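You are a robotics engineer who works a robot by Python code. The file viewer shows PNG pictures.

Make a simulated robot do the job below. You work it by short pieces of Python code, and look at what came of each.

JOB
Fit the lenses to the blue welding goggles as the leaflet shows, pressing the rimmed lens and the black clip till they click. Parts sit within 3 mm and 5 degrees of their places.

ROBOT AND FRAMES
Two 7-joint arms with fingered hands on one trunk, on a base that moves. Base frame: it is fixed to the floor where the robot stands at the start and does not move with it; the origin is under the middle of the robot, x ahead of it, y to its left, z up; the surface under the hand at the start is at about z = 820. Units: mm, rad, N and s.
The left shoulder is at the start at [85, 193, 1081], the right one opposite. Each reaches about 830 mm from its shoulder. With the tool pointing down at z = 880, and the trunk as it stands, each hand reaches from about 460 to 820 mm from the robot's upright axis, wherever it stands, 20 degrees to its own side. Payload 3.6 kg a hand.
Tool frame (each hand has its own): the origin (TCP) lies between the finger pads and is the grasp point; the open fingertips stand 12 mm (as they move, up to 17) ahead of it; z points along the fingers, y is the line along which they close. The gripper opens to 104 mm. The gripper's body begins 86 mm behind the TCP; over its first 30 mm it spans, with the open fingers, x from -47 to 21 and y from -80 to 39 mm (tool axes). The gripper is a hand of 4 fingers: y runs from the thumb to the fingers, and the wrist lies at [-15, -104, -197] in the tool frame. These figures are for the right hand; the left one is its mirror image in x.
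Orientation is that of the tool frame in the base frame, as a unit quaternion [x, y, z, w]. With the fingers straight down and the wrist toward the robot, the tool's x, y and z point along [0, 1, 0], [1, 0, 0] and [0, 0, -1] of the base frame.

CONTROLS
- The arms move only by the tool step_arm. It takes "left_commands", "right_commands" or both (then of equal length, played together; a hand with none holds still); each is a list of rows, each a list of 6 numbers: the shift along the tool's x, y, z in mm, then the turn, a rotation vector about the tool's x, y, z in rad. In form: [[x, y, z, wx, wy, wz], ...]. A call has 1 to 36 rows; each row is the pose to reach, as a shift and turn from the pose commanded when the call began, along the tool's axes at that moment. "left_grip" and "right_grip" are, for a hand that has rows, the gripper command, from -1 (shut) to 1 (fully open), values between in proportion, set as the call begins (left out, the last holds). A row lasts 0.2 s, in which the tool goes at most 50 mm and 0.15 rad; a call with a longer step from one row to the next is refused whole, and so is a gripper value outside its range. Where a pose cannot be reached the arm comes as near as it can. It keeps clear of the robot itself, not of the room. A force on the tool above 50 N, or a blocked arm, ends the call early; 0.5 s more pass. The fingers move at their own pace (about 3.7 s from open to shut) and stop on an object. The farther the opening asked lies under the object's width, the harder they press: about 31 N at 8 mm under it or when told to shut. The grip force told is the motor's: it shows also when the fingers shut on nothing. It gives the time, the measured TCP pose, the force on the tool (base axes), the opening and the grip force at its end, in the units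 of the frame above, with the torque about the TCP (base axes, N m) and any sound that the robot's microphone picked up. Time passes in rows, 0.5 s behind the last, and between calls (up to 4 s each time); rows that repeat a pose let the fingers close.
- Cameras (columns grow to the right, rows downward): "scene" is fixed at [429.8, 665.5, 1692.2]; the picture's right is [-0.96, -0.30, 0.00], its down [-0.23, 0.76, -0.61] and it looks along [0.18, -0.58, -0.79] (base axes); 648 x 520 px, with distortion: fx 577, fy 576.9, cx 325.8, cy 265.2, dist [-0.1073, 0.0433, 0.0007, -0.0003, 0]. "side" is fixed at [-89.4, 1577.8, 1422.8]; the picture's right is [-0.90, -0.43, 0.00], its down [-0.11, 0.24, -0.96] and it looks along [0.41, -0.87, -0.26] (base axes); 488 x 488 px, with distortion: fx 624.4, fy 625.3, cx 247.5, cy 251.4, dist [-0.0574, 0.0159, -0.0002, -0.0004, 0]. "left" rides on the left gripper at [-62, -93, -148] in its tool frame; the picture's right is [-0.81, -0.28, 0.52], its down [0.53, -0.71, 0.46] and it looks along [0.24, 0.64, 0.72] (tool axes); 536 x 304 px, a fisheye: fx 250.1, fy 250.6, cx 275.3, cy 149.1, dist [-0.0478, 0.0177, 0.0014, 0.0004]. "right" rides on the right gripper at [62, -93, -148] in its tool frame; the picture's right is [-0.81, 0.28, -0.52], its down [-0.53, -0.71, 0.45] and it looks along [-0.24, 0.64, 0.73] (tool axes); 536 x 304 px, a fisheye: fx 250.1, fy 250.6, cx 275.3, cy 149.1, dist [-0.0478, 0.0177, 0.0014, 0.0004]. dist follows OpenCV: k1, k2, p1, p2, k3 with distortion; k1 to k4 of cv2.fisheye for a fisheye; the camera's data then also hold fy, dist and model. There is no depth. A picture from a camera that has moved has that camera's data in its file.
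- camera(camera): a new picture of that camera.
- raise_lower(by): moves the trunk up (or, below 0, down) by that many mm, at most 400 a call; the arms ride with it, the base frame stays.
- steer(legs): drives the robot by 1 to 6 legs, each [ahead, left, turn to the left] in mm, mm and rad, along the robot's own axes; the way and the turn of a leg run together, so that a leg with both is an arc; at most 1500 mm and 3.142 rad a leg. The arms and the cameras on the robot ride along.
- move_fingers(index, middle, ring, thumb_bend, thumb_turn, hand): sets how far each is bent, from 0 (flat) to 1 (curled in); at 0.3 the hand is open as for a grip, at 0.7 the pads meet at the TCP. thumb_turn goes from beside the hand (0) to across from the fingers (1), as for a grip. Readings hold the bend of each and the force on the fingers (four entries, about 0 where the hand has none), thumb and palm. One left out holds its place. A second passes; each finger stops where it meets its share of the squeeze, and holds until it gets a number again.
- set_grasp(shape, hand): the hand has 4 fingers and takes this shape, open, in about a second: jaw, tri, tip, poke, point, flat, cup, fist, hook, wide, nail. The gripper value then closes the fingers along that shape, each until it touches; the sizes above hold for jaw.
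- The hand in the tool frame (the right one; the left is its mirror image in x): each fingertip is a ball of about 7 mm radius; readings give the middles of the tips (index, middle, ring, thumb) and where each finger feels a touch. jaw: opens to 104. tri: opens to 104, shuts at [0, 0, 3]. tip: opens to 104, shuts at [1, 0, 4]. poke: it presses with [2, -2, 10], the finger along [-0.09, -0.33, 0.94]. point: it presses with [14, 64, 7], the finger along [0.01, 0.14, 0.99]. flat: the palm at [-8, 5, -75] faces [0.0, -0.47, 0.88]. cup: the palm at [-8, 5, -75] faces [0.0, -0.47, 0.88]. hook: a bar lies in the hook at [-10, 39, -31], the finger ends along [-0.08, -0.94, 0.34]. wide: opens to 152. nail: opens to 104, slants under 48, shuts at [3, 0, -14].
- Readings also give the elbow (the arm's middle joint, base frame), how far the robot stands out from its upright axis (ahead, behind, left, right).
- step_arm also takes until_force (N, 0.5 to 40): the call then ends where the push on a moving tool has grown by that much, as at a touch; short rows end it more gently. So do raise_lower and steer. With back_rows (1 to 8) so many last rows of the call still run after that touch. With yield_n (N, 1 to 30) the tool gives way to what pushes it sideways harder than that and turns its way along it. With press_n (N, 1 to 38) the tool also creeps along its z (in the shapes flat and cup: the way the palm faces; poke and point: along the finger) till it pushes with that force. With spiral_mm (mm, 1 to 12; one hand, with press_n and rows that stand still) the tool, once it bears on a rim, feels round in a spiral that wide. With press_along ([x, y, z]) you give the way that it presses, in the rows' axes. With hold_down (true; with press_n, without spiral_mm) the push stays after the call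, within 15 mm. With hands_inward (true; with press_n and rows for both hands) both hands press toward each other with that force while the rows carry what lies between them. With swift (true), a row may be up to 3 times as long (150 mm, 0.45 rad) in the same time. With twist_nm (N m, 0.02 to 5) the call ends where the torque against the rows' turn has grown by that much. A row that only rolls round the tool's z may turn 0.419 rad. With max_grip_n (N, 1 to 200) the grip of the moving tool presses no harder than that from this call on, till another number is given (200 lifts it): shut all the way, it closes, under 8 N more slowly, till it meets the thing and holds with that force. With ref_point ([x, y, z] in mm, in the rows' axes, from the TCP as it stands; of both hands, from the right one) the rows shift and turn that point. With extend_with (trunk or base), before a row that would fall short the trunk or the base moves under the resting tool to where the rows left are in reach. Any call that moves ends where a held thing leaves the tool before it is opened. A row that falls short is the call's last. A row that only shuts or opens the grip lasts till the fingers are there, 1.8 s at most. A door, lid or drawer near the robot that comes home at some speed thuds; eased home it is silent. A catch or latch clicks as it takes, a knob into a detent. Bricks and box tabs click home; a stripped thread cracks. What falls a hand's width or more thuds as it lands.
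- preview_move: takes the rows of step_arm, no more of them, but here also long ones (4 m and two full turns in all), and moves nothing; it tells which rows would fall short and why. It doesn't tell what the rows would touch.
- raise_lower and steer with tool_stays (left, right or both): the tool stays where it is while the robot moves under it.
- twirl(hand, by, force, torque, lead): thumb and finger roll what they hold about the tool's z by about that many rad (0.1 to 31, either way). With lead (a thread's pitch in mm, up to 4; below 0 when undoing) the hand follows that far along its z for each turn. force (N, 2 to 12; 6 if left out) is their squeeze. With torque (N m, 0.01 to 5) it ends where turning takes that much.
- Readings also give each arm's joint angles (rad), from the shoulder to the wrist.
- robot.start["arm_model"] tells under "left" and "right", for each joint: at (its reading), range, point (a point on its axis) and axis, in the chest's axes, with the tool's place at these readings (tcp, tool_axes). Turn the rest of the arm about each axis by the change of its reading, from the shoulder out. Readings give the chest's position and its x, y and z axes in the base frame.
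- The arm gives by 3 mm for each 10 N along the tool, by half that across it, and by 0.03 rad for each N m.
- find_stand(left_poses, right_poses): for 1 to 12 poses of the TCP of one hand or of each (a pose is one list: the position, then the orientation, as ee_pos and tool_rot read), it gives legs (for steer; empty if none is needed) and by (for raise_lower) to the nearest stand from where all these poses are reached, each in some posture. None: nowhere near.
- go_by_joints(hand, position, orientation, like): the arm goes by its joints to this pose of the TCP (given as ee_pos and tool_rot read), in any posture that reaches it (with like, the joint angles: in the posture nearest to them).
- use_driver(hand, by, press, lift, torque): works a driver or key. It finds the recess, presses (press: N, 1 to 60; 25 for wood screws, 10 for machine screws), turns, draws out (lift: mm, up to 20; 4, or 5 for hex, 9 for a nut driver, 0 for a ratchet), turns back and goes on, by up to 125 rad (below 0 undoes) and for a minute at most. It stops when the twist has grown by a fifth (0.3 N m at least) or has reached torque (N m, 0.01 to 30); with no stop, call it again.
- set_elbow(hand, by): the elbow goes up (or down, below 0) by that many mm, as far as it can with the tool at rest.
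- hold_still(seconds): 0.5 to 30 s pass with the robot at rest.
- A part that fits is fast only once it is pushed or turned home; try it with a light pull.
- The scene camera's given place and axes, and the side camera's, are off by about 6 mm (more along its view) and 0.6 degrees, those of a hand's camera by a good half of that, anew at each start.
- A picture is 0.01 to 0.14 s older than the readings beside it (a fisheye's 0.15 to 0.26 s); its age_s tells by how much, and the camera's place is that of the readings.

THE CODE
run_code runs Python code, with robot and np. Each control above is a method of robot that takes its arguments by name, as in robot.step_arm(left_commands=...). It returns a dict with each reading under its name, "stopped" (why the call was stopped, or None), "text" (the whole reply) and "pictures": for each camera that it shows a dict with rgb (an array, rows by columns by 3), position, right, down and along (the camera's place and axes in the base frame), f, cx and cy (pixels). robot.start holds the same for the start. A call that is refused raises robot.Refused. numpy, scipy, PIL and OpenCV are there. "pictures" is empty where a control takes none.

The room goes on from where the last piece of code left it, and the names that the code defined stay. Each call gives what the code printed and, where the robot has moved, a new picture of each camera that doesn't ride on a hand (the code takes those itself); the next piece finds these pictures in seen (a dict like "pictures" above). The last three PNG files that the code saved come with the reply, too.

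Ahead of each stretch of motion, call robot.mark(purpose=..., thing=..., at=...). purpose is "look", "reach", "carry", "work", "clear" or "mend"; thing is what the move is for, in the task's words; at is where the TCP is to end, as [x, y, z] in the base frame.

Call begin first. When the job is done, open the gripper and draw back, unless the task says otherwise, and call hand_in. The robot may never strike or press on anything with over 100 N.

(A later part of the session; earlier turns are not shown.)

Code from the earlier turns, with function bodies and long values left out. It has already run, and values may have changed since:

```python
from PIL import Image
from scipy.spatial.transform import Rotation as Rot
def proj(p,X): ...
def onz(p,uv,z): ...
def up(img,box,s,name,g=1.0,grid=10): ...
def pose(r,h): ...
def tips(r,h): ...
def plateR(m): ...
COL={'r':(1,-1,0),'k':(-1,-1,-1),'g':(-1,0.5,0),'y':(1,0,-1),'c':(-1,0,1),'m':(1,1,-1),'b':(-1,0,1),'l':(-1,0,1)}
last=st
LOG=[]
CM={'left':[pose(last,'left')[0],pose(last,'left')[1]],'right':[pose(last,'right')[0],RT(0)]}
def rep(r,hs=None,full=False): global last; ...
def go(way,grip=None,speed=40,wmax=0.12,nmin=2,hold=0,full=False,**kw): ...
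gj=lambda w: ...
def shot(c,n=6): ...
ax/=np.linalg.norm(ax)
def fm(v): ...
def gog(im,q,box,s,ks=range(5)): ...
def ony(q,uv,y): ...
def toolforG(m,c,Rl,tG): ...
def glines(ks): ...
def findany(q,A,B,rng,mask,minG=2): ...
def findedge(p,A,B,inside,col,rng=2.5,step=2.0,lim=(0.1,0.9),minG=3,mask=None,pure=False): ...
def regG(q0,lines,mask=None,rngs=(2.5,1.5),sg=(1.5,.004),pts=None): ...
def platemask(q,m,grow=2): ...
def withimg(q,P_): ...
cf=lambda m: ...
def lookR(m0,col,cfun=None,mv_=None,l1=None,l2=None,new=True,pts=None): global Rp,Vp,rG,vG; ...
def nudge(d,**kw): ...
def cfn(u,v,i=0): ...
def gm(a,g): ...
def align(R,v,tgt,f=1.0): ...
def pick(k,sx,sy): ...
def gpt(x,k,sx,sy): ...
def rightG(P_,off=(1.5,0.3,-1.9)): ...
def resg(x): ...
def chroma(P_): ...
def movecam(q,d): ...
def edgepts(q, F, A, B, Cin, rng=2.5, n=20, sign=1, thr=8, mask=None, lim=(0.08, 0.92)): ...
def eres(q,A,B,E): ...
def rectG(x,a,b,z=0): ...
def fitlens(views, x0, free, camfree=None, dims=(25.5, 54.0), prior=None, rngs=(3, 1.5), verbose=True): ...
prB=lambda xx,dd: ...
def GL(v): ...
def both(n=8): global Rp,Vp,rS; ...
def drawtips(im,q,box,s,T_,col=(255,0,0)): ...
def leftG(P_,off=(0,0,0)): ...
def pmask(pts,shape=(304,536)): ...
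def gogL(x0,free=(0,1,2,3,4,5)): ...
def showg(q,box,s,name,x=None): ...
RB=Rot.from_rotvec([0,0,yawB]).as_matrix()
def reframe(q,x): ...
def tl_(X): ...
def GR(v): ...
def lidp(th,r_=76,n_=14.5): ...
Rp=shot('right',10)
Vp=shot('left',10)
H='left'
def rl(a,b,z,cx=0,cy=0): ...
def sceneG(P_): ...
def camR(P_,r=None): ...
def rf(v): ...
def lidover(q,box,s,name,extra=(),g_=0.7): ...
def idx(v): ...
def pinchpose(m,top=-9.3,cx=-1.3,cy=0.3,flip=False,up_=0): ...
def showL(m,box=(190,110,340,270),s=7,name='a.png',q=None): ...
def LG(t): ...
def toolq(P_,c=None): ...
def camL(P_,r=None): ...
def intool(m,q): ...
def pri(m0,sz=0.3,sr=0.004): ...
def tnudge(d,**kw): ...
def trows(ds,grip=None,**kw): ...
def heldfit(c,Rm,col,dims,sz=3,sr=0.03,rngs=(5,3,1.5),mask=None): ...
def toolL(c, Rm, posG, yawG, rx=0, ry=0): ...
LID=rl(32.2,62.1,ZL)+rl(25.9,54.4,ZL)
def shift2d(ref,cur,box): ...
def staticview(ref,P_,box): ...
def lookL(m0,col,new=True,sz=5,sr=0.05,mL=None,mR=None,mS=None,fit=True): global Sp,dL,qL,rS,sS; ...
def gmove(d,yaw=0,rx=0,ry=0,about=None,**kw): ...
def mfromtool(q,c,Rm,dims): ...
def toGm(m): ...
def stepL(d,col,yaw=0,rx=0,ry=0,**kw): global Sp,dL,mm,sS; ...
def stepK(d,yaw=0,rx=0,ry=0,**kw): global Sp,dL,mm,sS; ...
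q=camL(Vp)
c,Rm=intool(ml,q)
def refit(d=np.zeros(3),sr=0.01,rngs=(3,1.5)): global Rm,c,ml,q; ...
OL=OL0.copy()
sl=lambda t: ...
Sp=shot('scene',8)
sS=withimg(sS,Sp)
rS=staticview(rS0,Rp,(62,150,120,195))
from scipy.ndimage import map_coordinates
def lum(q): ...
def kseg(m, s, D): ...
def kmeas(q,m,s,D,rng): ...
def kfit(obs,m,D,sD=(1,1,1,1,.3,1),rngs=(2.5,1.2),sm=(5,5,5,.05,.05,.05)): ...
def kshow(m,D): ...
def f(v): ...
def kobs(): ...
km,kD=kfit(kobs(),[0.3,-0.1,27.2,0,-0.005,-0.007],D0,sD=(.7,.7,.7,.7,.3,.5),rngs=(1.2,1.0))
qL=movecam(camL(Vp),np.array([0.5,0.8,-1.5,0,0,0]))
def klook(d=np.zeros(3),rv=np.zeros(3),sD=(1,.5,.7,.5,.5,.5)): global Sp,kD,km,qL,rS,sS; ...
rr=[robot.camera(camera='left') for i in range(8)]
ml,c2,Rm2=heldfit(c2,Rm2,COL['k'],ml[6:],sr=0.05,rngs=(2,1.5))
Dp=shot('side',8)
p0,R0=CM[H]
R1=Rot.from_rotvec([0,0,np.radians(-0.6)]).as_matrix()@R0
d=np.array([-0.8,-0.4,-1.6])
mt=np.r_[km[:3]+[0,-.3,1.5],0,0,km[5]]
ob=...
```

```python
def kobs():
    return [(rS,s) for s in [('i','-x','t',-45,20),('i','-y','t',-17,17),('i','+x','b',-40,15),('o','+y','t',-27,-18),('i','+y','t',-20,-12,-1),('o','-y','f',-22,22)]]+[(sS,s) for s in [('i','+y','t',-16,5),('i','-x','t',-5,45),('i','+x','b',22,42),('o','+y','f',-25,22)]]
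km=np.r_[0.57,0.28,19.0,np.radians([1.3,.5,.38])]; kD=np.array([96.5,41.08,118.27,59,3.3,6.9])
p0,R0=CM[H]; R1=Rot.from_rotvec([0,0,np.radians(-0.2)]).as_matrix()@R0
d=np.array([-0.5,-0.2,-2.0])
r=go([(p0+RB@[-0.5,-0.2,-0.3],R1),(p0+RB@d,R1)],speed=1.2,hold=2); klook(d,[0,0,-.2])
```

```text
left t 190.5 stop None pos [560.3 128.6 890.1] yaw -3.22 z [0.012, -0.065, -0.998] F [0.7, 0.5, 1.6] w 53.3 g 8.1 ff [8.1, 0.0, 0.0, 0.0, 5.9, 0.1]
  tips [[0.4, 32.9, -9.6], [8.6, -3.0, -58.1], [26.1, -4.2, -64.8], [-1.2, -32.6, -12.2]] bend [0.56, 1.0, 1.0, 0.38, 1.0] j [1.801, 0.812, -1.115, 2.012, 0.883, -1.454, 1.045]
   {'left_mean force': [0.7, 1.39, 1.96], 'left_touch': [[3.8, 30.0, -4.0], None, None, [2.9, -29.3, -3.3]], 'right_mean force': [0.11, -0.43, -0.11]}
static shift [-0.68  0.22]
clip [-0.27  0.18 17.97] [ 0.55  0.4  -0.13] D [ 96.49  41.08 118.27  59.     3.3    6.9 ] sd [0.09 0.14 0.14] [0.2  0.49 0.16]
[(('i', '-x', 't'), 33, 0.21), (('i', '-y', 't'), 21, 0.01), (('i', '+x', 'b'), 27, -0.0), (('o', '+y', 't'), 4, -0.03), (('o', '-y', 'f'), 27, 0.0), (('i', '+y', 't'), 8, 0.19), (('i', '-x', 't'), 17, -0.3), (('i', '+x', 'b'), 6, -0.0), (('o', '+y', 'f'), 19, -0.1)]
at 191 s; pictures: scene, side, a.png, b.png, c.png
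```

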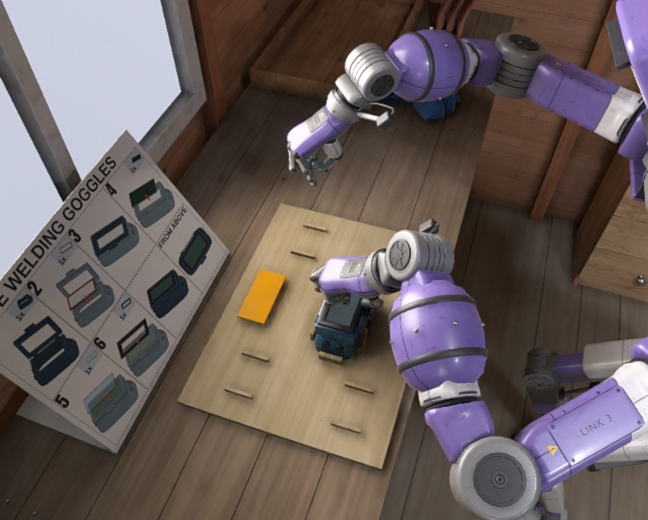

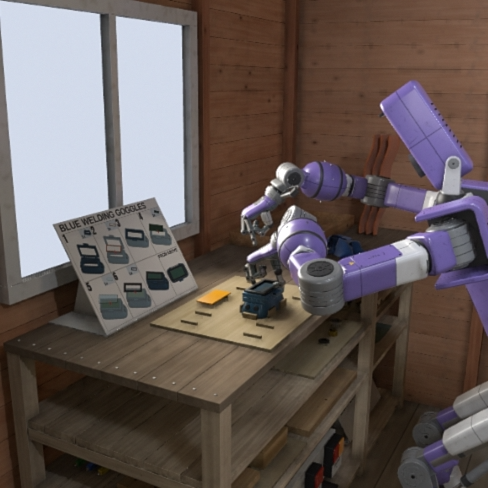

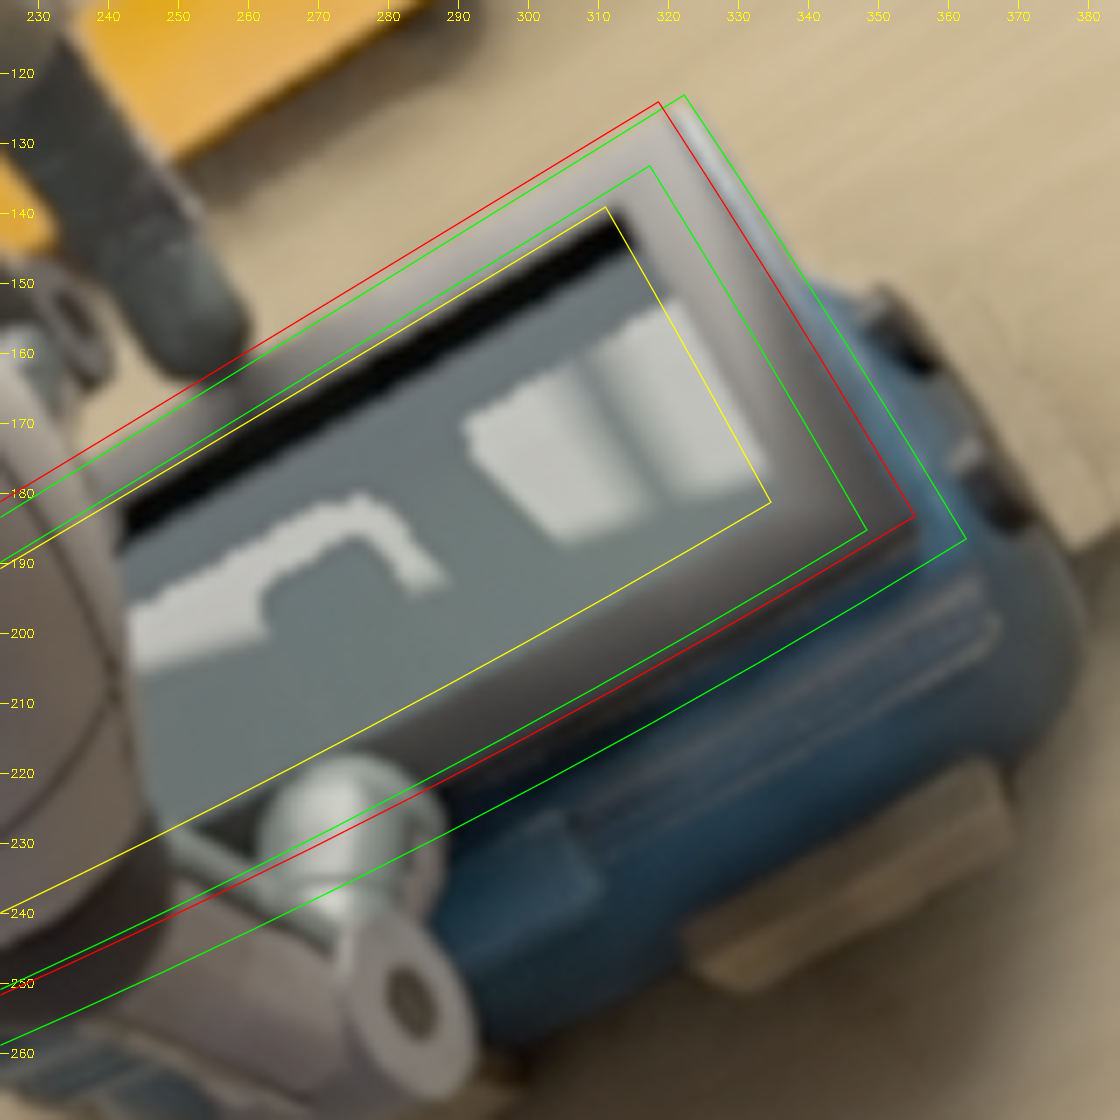

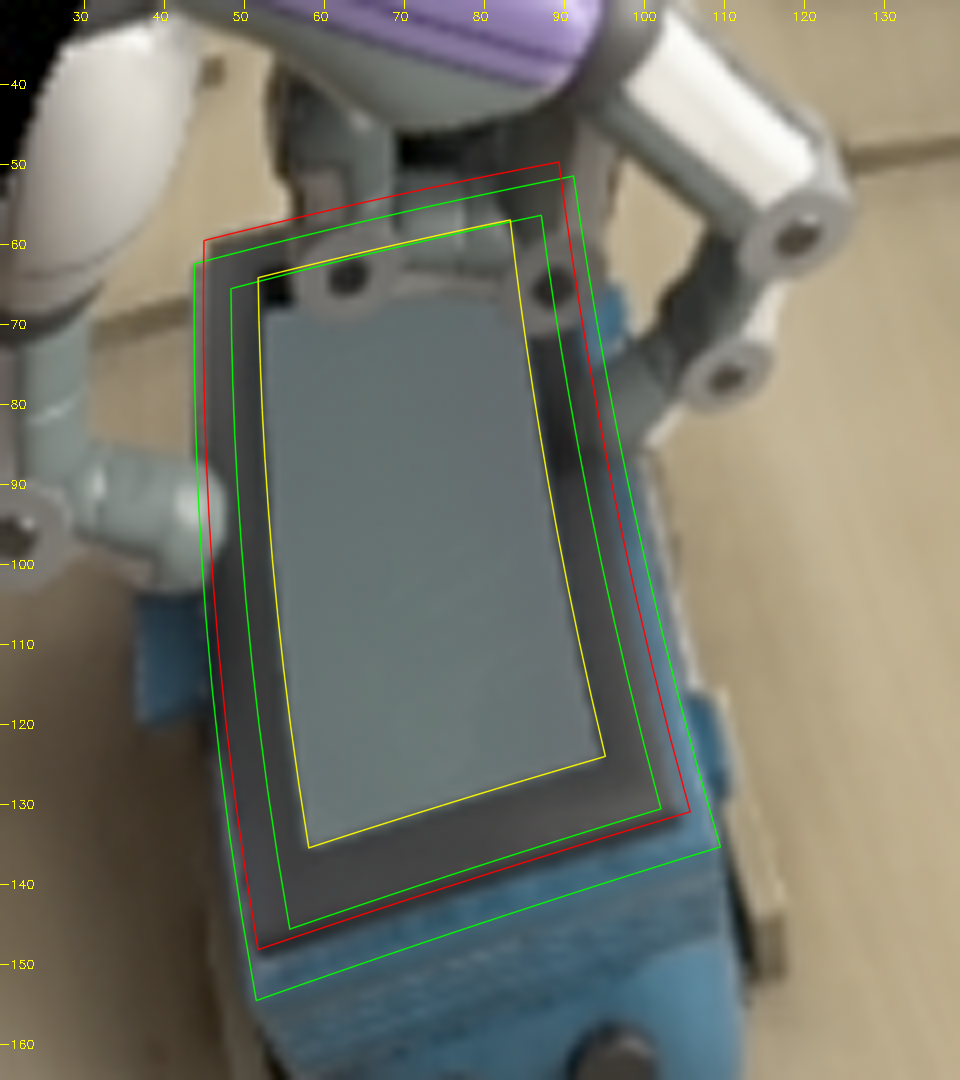

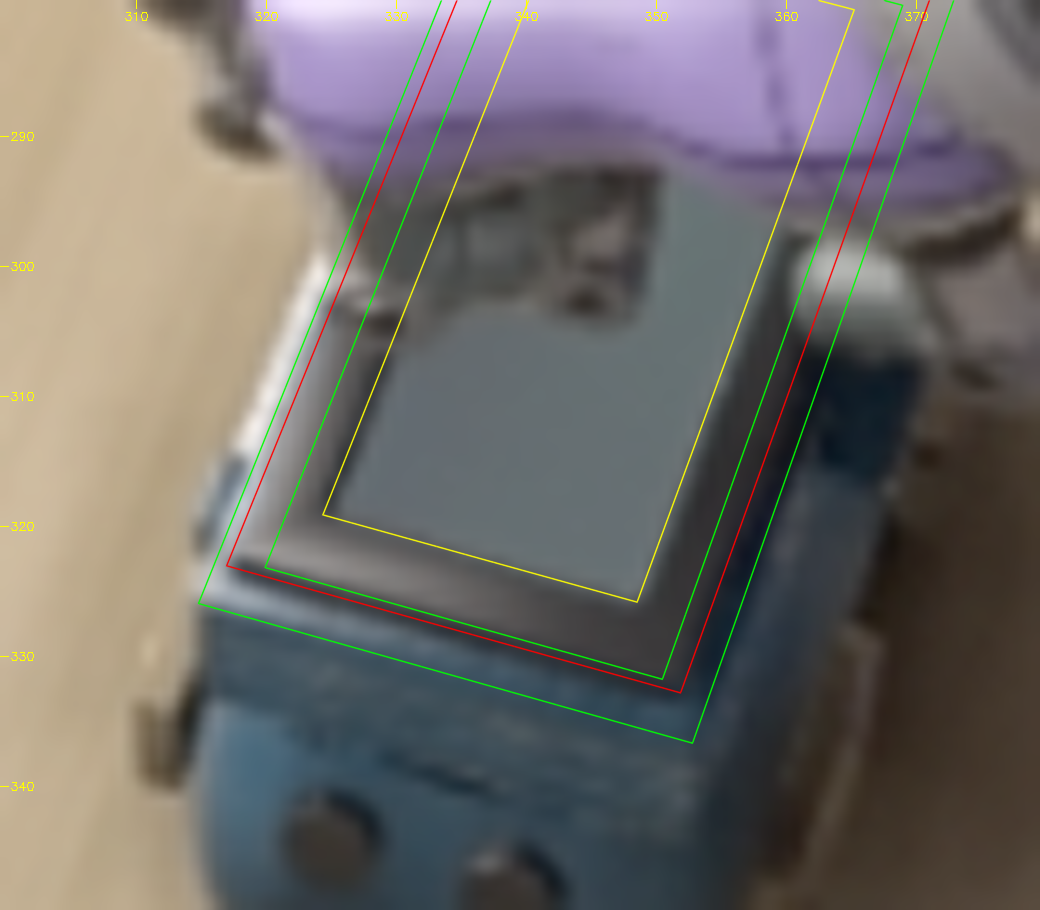

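```python
robot.mark(purpose='clear',thing='black clip',at=[560.,129.,898.])
r=trows([[0.2,0.2,-0.8],[0.2,0.2,-1.2],[0.2,0.2,-1.5],[0.2,0.2,-2.5],[0,0.2,-5],[-0.3,0.2,-8],[-0.3,0.2,-8]],grip=gj(55.5)); klook(np.array([0,0,-.5]))
Dp=shot('side',8); up(Dp['rgb'],(225,260,295,325),14,'c.png',0.6);
```

```text
left t 192.4 stop None pos [559.4 128.5 898.8] yaw -3.30 z [0.009, -0.065, -0.998] F [0.2, -0.4, -0.1] w 55.8 g 0.0 ff [0.1, 0.0, 0.1, 0.0, 0.1, 0.0]
  tips [[0.1, 35.5, -8.0], [8.3, -3.8, -48.0], [25.0, -7.7, -55.8], [-0.8, -35.1, -8.8]] bend [0.54, 0.94, 0.96, 0.38, 1.0] j [1.813, 0.812, -1.107, 2.014, 0.899, -1.47, 1.04]
   {'heard': 'snap'}
static shift [-0.87  0.07]
clip [ 0.1   0.54 17.  ] [ 0.39 -0.08 -0.07] D [ 96.48  41.07 118.27  59.     3.3    6.9 ] sd [0.1  0.13 0.14] [0.2  0.51 0.16]
[(('i', '-x', 't'), 33, 0.31), (('i', '-y', 't'), 21, -0.0), (('i', '+x', 'b'), 26, 0.05), (('o', '+y', 't'), 4, -0.02), (('o', '-y', 'f'), 27, -0.01), (('i', '+y', 't'), 8, 0.1), (('i', '-x', 't'), 17, -0.4), (('i', '+x', 'b'), 6, -0.09), (('o', '+y', 'f'), 19, 0.0)]
at 192 s; pictures: scene, side, a.png, b.png, c.png
```

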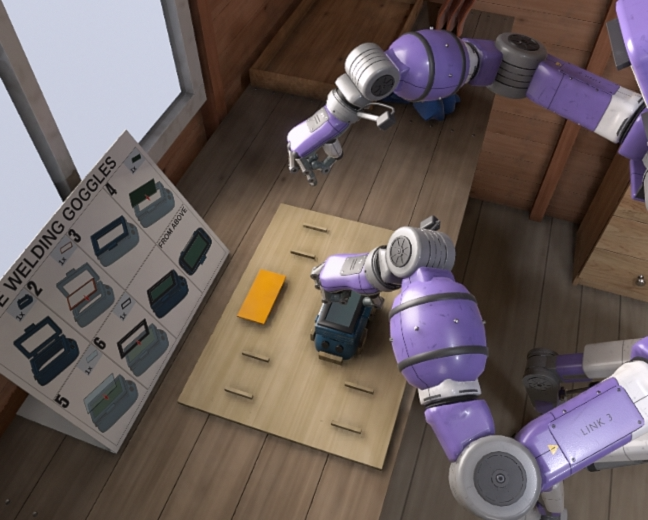

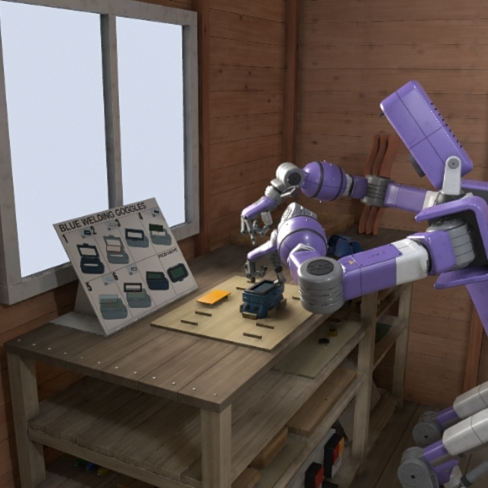

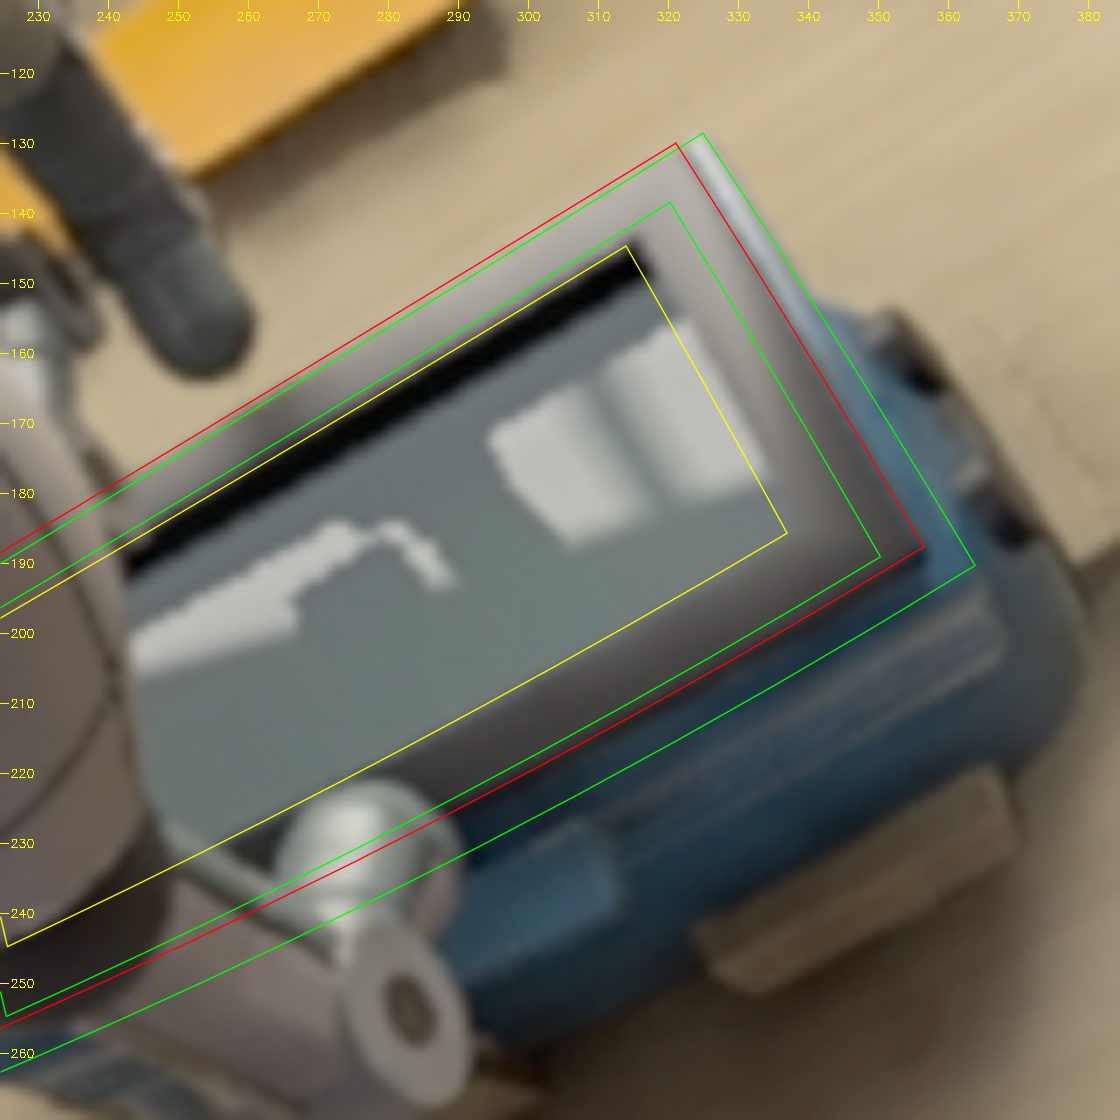

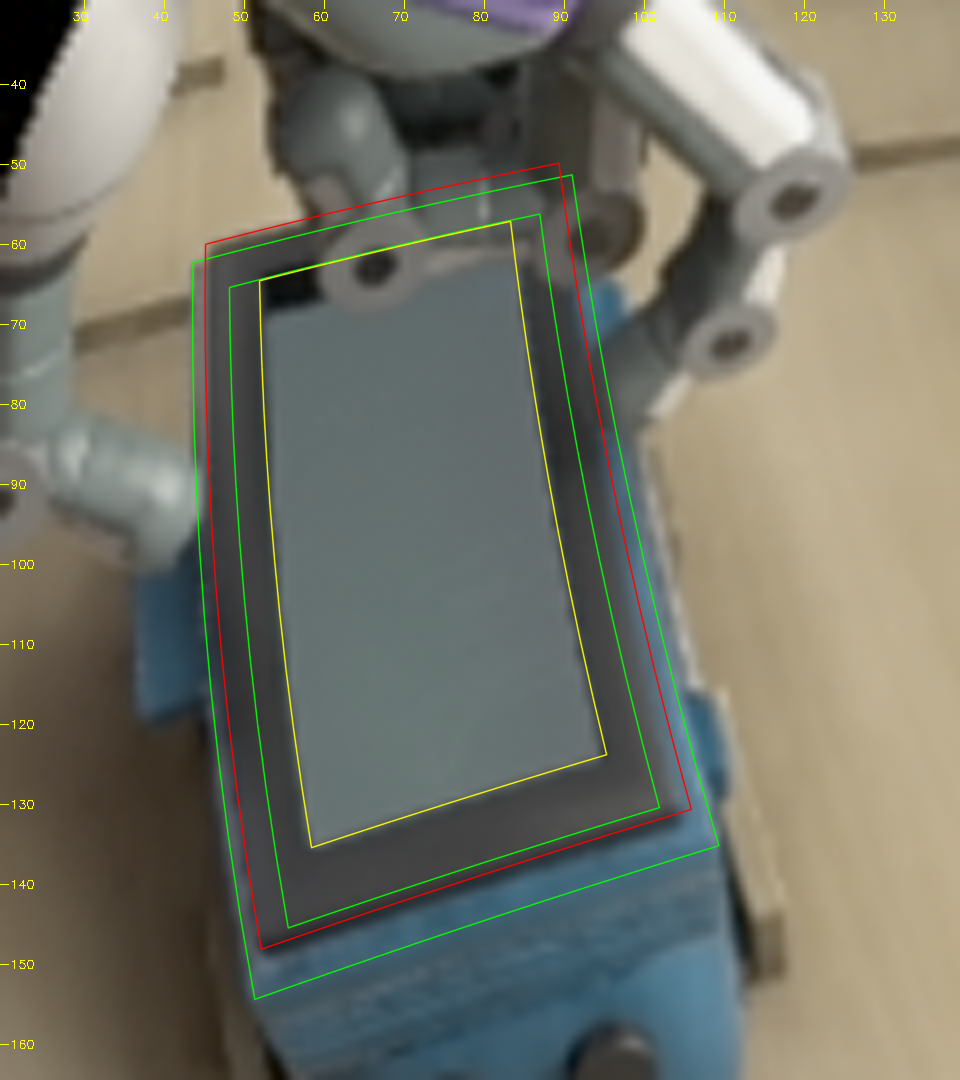

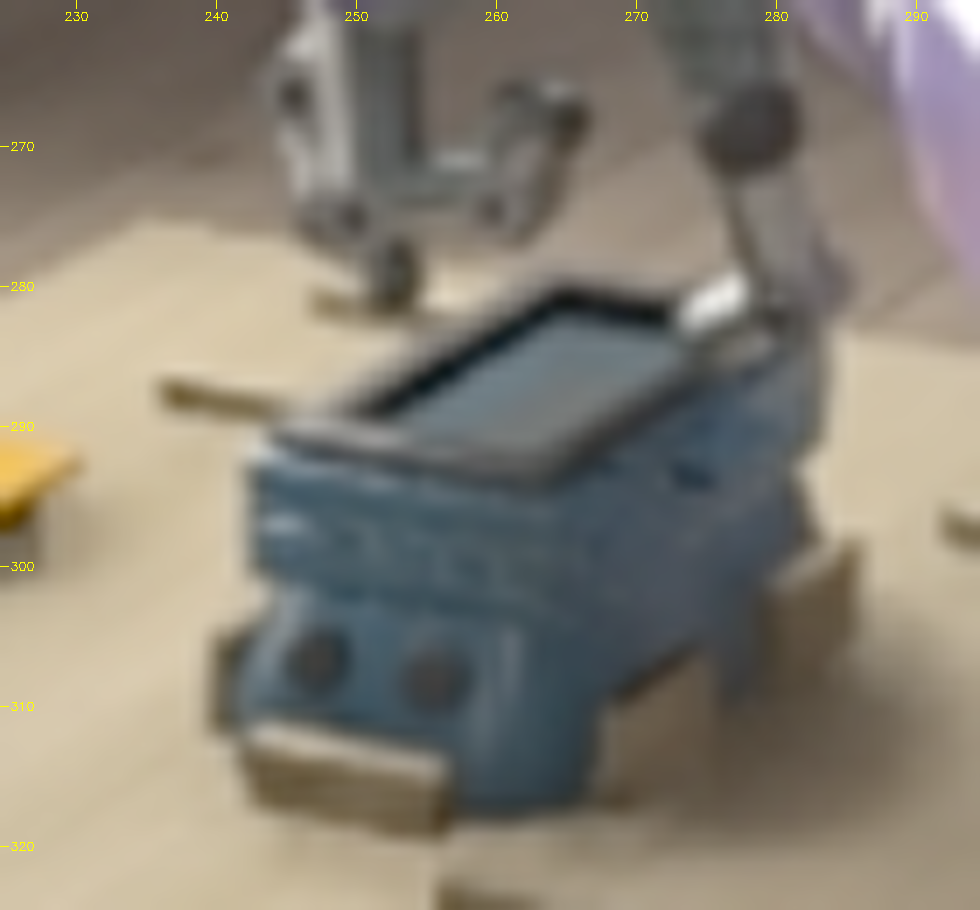

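```python
print(last['text'][-700:])
for l in LOG:
    if 'heard' in l: print(l['clock'],l['heard'])
km0=km.copy(); Rp0=Rp; Sp0=Sp; Dp0=Dp
print(CM[H], (tips(last,'left')-OL)@RB)
```

```text
-0.01, 0.03]
right_gripper_width: 0.1
right_grasp_force: 0.1
right_shape: poke
right_bend: [0.71, 0.93, 0.95, 1.0, 1.0]
right_finger forces: [0.0, 0.1, 0.0, 0.0, 0.0, 0.0]
right_fingertips: [[2.2, -0.1, 3.5], [-9.0, -3.9, -46.7], [-25.4, -7.1, -54.9], [6.0, -2.8, -40.4]]
right_joint angles: [2.208, 0.469, -1.407, 1.248, -1.721, 1.124, -2.922]
right_elbow: [375.9, -307.6, 1101.8]
left joints allow a turn about the tool's z of: [3.491, -2.269]
trunk travel left (down, up): [-311.0, 225.0]
robot x, y, heading: [-0.2, -3.1, 0.005]
stands out: [730.0, 282.0, 473.0, 380.0]
chest position: [69.1, -0.3, 1092.4]
chest axes: [[0.8321, 0.0, -0.5546], [0.0, 1.0, 0.0], [0.5546, 0.0, 0.8321]]
heard: snap
68.4 snap
192.4 snap
[array([559.03, 128.66, 897.06]), array([[ 0.06,  1.  ,  0.01],
       [ 1.  , -0.06, -0.07],
       [-0.07,  0.01, -1.  ]])] [[ 34.42  -2.69  29.24]
 [ -5.04   9.3   68.11]
 [ -8.5   26.58  74.76]
 [-36.18  -1.37  29.17]]
at 192 s; pictures: none, as the robot has not moved
```

```python
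robot.mark(purpose='work',thing='black clip',at=[559.6,130.,882.])
p0,R0=CM[H]
zs=[0.5,2,4.5,6.5,8,9.2,10.4,11.6,12.8,14,15.2,16.4,17.6,18.6]
pts=[RB@np.array([0.6*min(1,i/2+.3),1.5*min(1,i/2+.3),-z]) for i,z in enumerate(zs)]
r=robot.step_arm(left_commands=[np.r_[p@R0,0,0,0].tolist() for p in pts],left_grip=gj(45),until_force=20)
CM[H][0]=pose(r,H)[0] if r['stopped'] else p0+pts[-1]; rep(r)
klook(np.array([0,0,-.5]))
Dp=shot('side',8); up(Dp['rgb'],(225,260,295,325),14,'c.png',0.6);
```

```text
left t 195.6 stop None pos [560.1 129.3 887.3] yaw -3.30 z [0.009, -0.065, -0.998] F [-2.8, 1.9, 15.5] w 43.8 g 0.0 ff [0.0, 0.1, 0.0, 0.0, 15.8, 0.0]
  tips [[-1.0, 30.0, -13.8], [8.1, -3.7, -46.9], [25.0, -7.7, -55.8], [-0.6, -30.2, -15.7]] bend [0.62, 0.93, 0.95, 0.4, 1.0] j [1.789, 0.813, -1.11, 2.005, 0.881, -1.447, 1.033]
   {'left_touch': [None, None, None, [3.1, -24.5, -6.7]]}
static shift [ 0.   -0.04]
clip [ 0.33  0.42 16.86] [ 0.24 -0.06  0.04] D [ 96.48  41.06 118.26  59.     3.29   6.91] sd [0.1  0.13 0.14] [0.21 0.52 0.16]
[(('i', '-x', 't'), 33, 0.3), (('i', '-y', 't'), 21, 0.0), (('i', '+x', 'b'), 26, -0.01), (('o', '+y', 't'), 4, -0.0), (('o', '-y', 'f'), 27, 0.0), (('i', '+y', 't'), 8, 0.04), (('i', '-x', 't'), 16, -0.4), (('i', '+x', 'b'), 6, -0.11), (('o', '+y', 'f'), 19, -0.01)]
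at 196 s; pictures: scene, side, a.png, b.png, c.png
```

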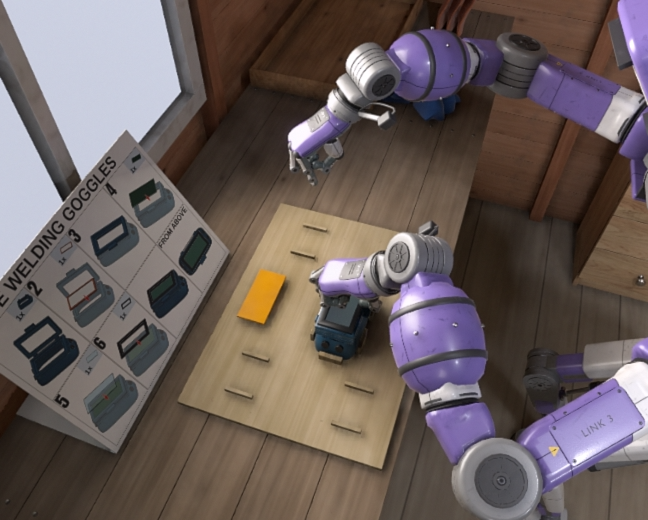

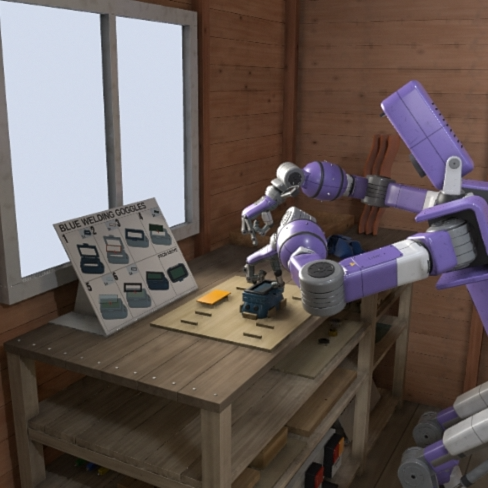

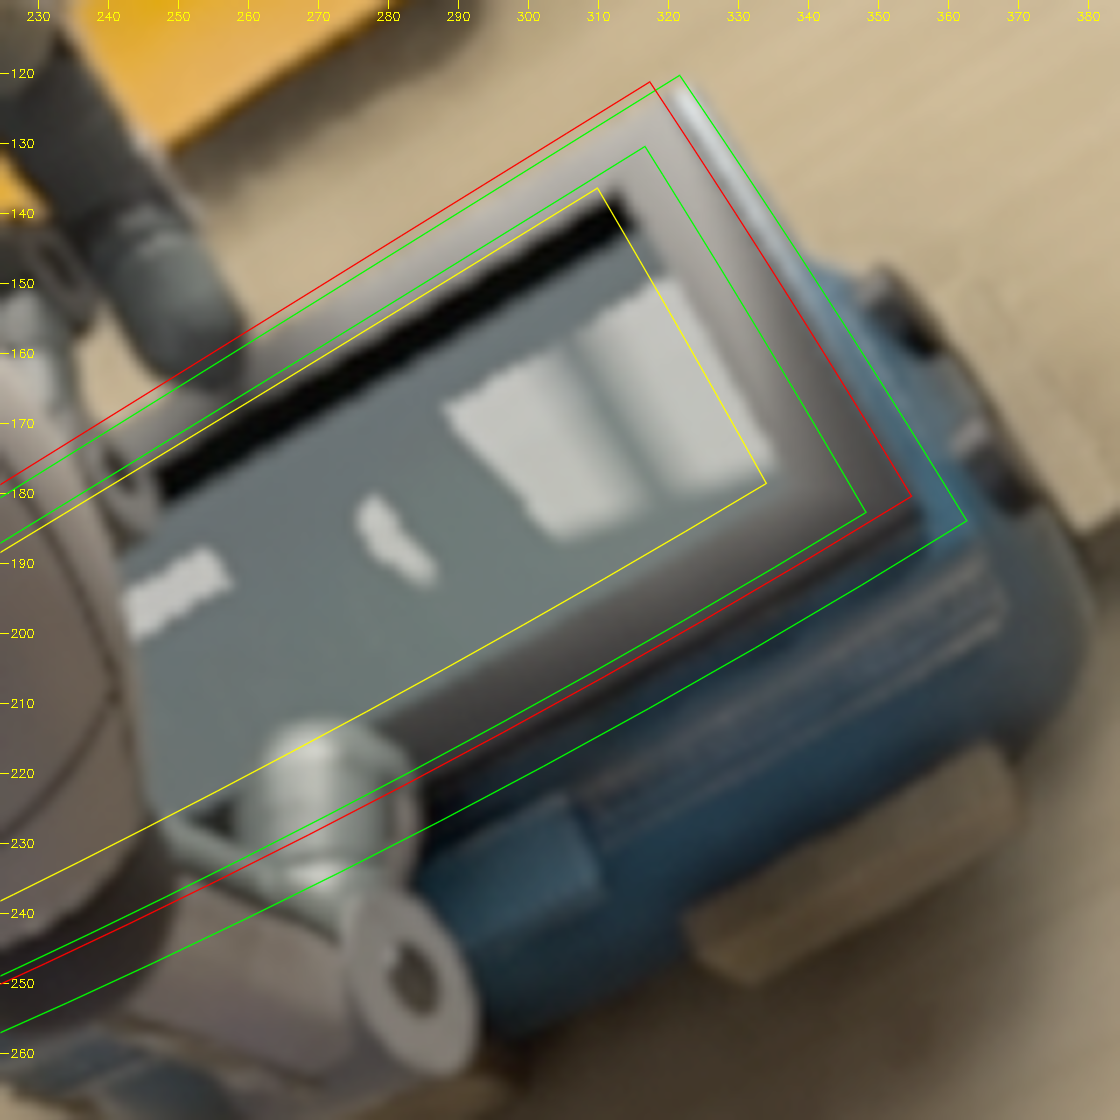

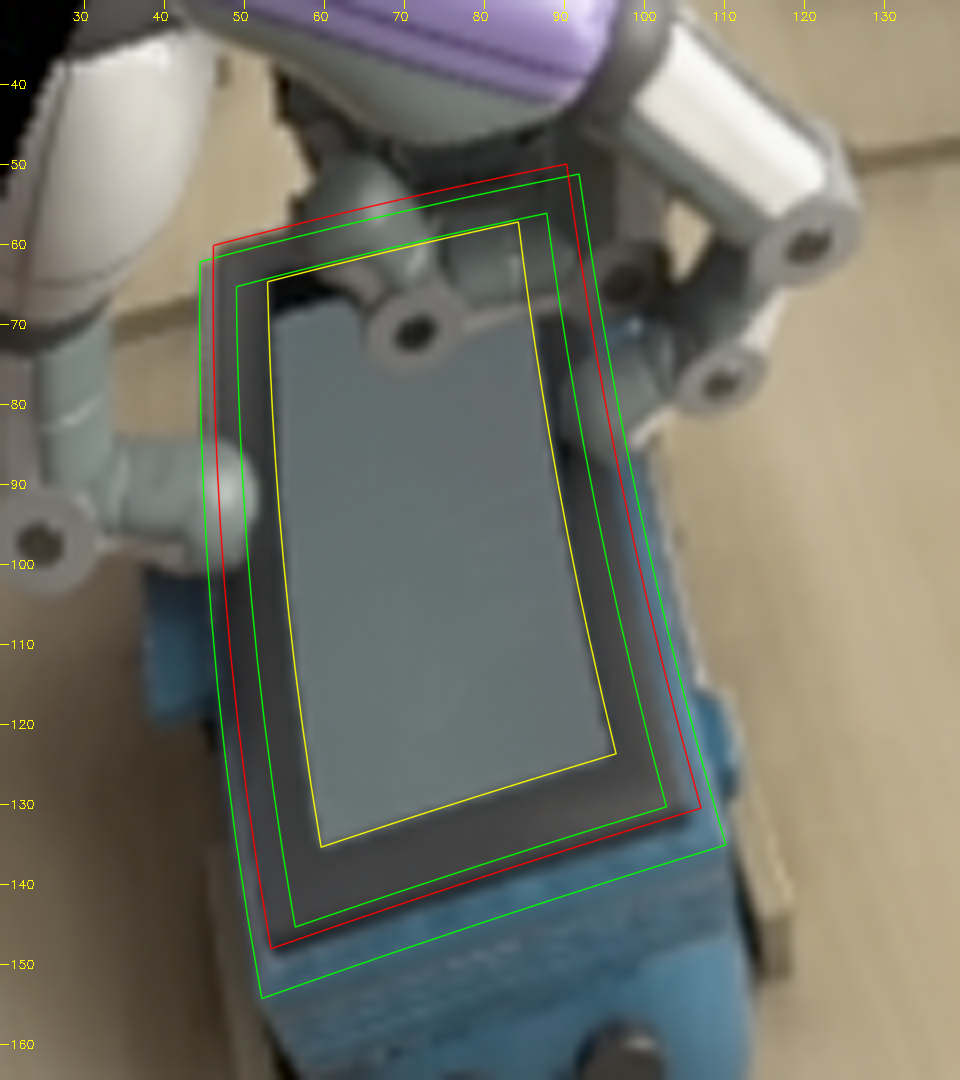

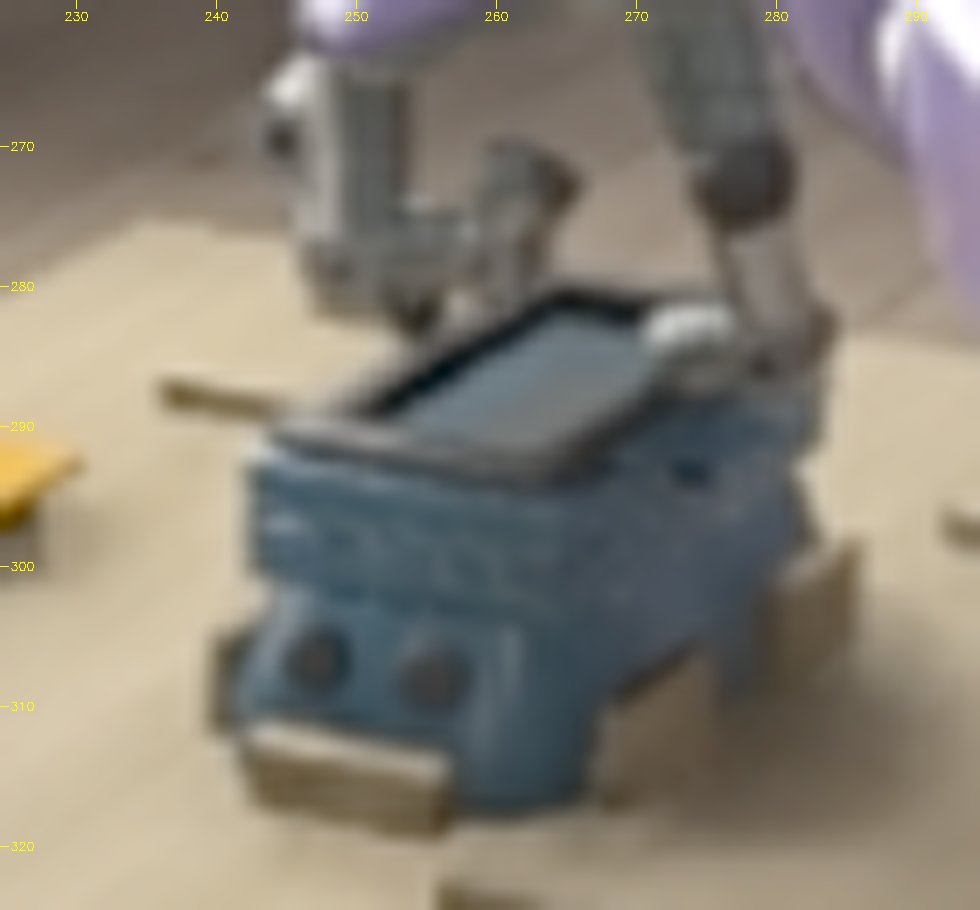

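```python
I=(Vp['rgbf']/255.)**2.2; I=I.mean(2)
import matplotlib; matplotlib.use('Agg')
import matplotlib.pyplot as plt
fig,ax=plt.subplots(figsize=(10,6)); zs=np.arange(26,-12,-0.1)
for y in (-18,-24,-30,-36,-42):
    P=np.c_[np.full_like(zs,20.5),np.full_like(zs,y),zs]; uv=proj(qL,P); v=map_coordinates(I,uv.T[::-1],order=3); ax.plot(zs,v,label=str(y))
ax.grid(); ax.legend(); ax.set_xticks(range(-12,27,2)); fig.savefig('a.png')
up(Vp['rgb'],(265,115,345,195),13,'b.png',0.7);
```

```text
Traceback (most recent call last):
  File "code174", line 2, in <module>
    import matplotlib; matplotlib.use('Agg')
    ^^^^^^^^^^^^^^^^^
ModuleNotFoundError: No module named 'matplotlib'
at 196 s; pictures: none, as the robot has not moved
```

```python
zs=np.arange(26,-14,-0.1)
for y in (-24,-30,-36,-42):
    P=np.c_[np.full_like(zs,20.5),np.full_like(zs,y),zs]; uv=proj(qL,P); v=map_coordinates(I,uv.T[::-1],order=3); g=v[8:]-v[:-8]; zz=zs[4:-4]
    pk=[(round(zz[i],1),round(g[i],3)) for i in range(1,len(g)-1) if abs(g[i])>0.015 and abs(g[i])>=abs(g[i-1]) and abs(g[i])>abs(g[i+1])]
    print(y,pk)
up(Vp['rgb'],(265,115,345,195),13,'b.png',0.7);
```

```text
-24 [(np.float64(21.2), np.float64(-0.017)), (np.float64(16.5), np.float64(-0.063)), (np.float64(6.9), np.float64(0.026)), (np.float64(-2.7), np.float64(0.098))]
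-30 [(np.float64(16.3), np.float64(-0.068)), (np.float64(6.9), np.float64(0.025)), (np.float64(-2.8), np.float64(0.07))]
-36 [(np.float64(25.2), np.float64(0.019)), (np.float64(22.2), np.float64(-0.02)), (np.float64(16.2), np.float64(-0.078)), (np.float64(6.9), np.float64(0.027)), (np.float64(-3.0), np.float64(0.015))]
-42 [(np.float64(25.0), np.float64(0.016)), (np.float64(22.4), np.float64(-0.016)), (np.float64(20.6), np.float64(-0.015)), (np.float64(16.1), np.float64(-0.079)), (np.float64(6.9), np.float64(0.027)), (np.float64(-2.8), np.float64(0.085))]
at 196 s; pictures: b.png
```

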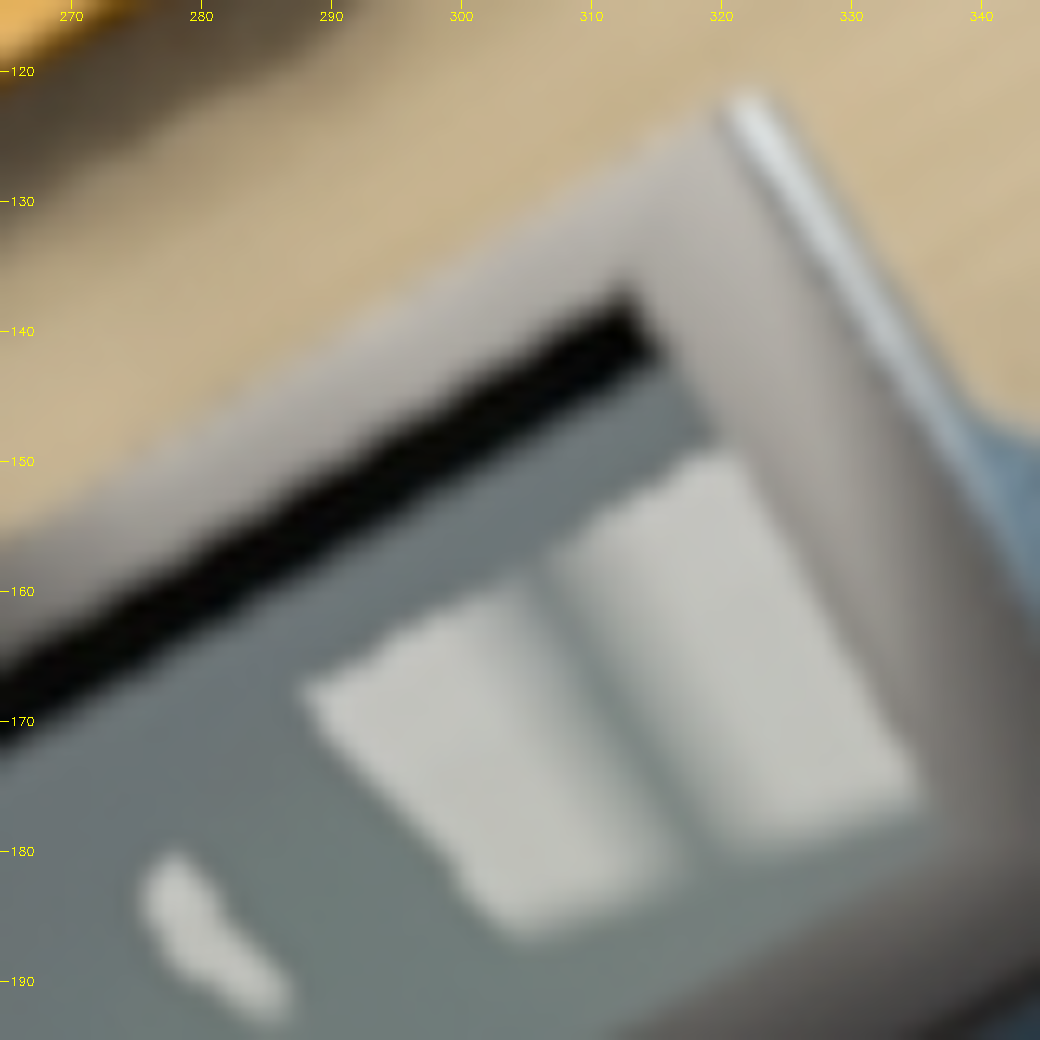

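```python
mair=mfromtool(q,c,Rm,[118.9,60,1.8]); Ra_=plateR(mair); Ia=((q['rgbf']/255.)**2.2).mean(2); zs=np.arange(8,-18,-0.1)
for u in (-20,-28,-36,-42):
    P=mair[:3]+np.c_[np.full_like(zs,u),np.full_like(zs,-20.3),zs]@Ra_.T; uv=proj(q,P); v=map_coordinates(Ia,uv.T[::-1],order=3); g=v[8:]-v[:-8]; zz=zs[4:-4]
    print(u,uv[80],[(float(round(zz[i],1)),float(round(g[i],4))) for i in range(1,len(g)-1) if abs(g[i])>0.0015 and abs(g[i])>=abs(g[i-1]) and abs(g[i])>abs(g[i+1])])
up(q['rgb'],(265,115,345,195),13,'b.png',0.6);
```

```text
-20 [281.21 159.53] [(2.6, -0.0021), (-6.3, 0.0419), (-9.4, -0.0056), (-11.4, -0.0039), (-14.0, -0.0017)]
-28 [290.09 154.2 ] [(2.6, -0.0021), (-6.8, 0.0255), (-10.4, -0.0061), (-14.4, 0.0039)]
-36 [299.07 148.79] [(2.6, -0.0019), (-7.0, 0.0191), (-10.4, -0.0042), (-16.7, -0.0029)]
-42 [305.83 144.7 ] [(3.1, -0.0023), (-6.4, 0.0174), (-12.0, -0.0015), (-14.9, -0.0025)]
at 196 s; pictures: b.png
```

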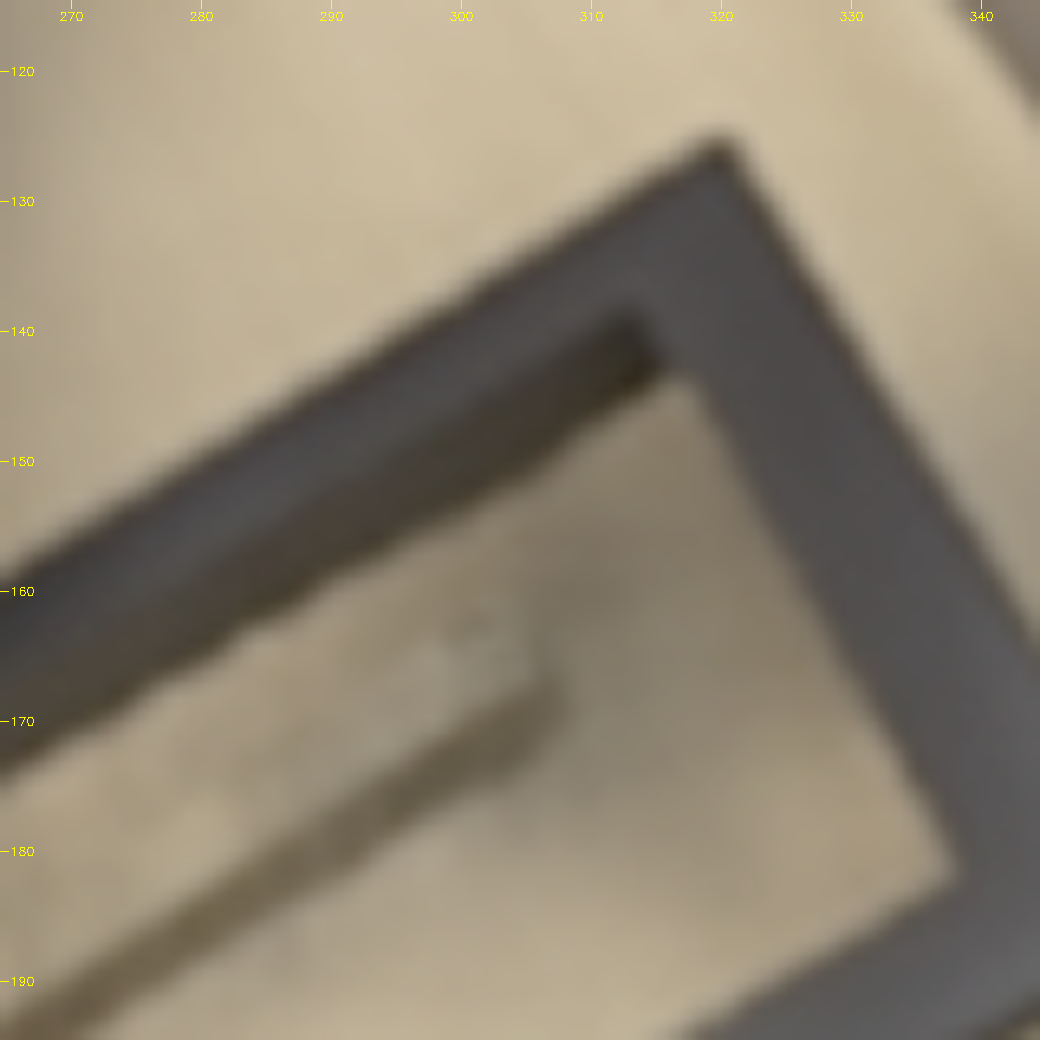

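```python
print(onz(rS,np.array([[51.8,91.0],[44.8,91.5]]),25.5),onz(sS,np.array([[359.,300.]]),25.5))
TG=(tips(last,'left')-OL)@RB; print(TG,CM[H][0])
box=(20,65,70,115); im=up(Rp['rgb'],box,20,None,0.7); Image.fromarray(drawtips(im,rS,box,20,TG[[3]],(255,255,0))).save('a.png')
```

```text
[[-22.     0.95  25.5 ]
 [-30.22   3.05  25.5 ]] [[-23.57  -0.41  25.5 ]]
[[ 29.5   -2.42  23.53]
 [ -4.26   9.84  55.53]
 [ -7.83  27.4   63.26]
 [-30.67  -0.05  24.61]] [559.67 130.14 878.46]
at 196 s; pictures: a.png
```

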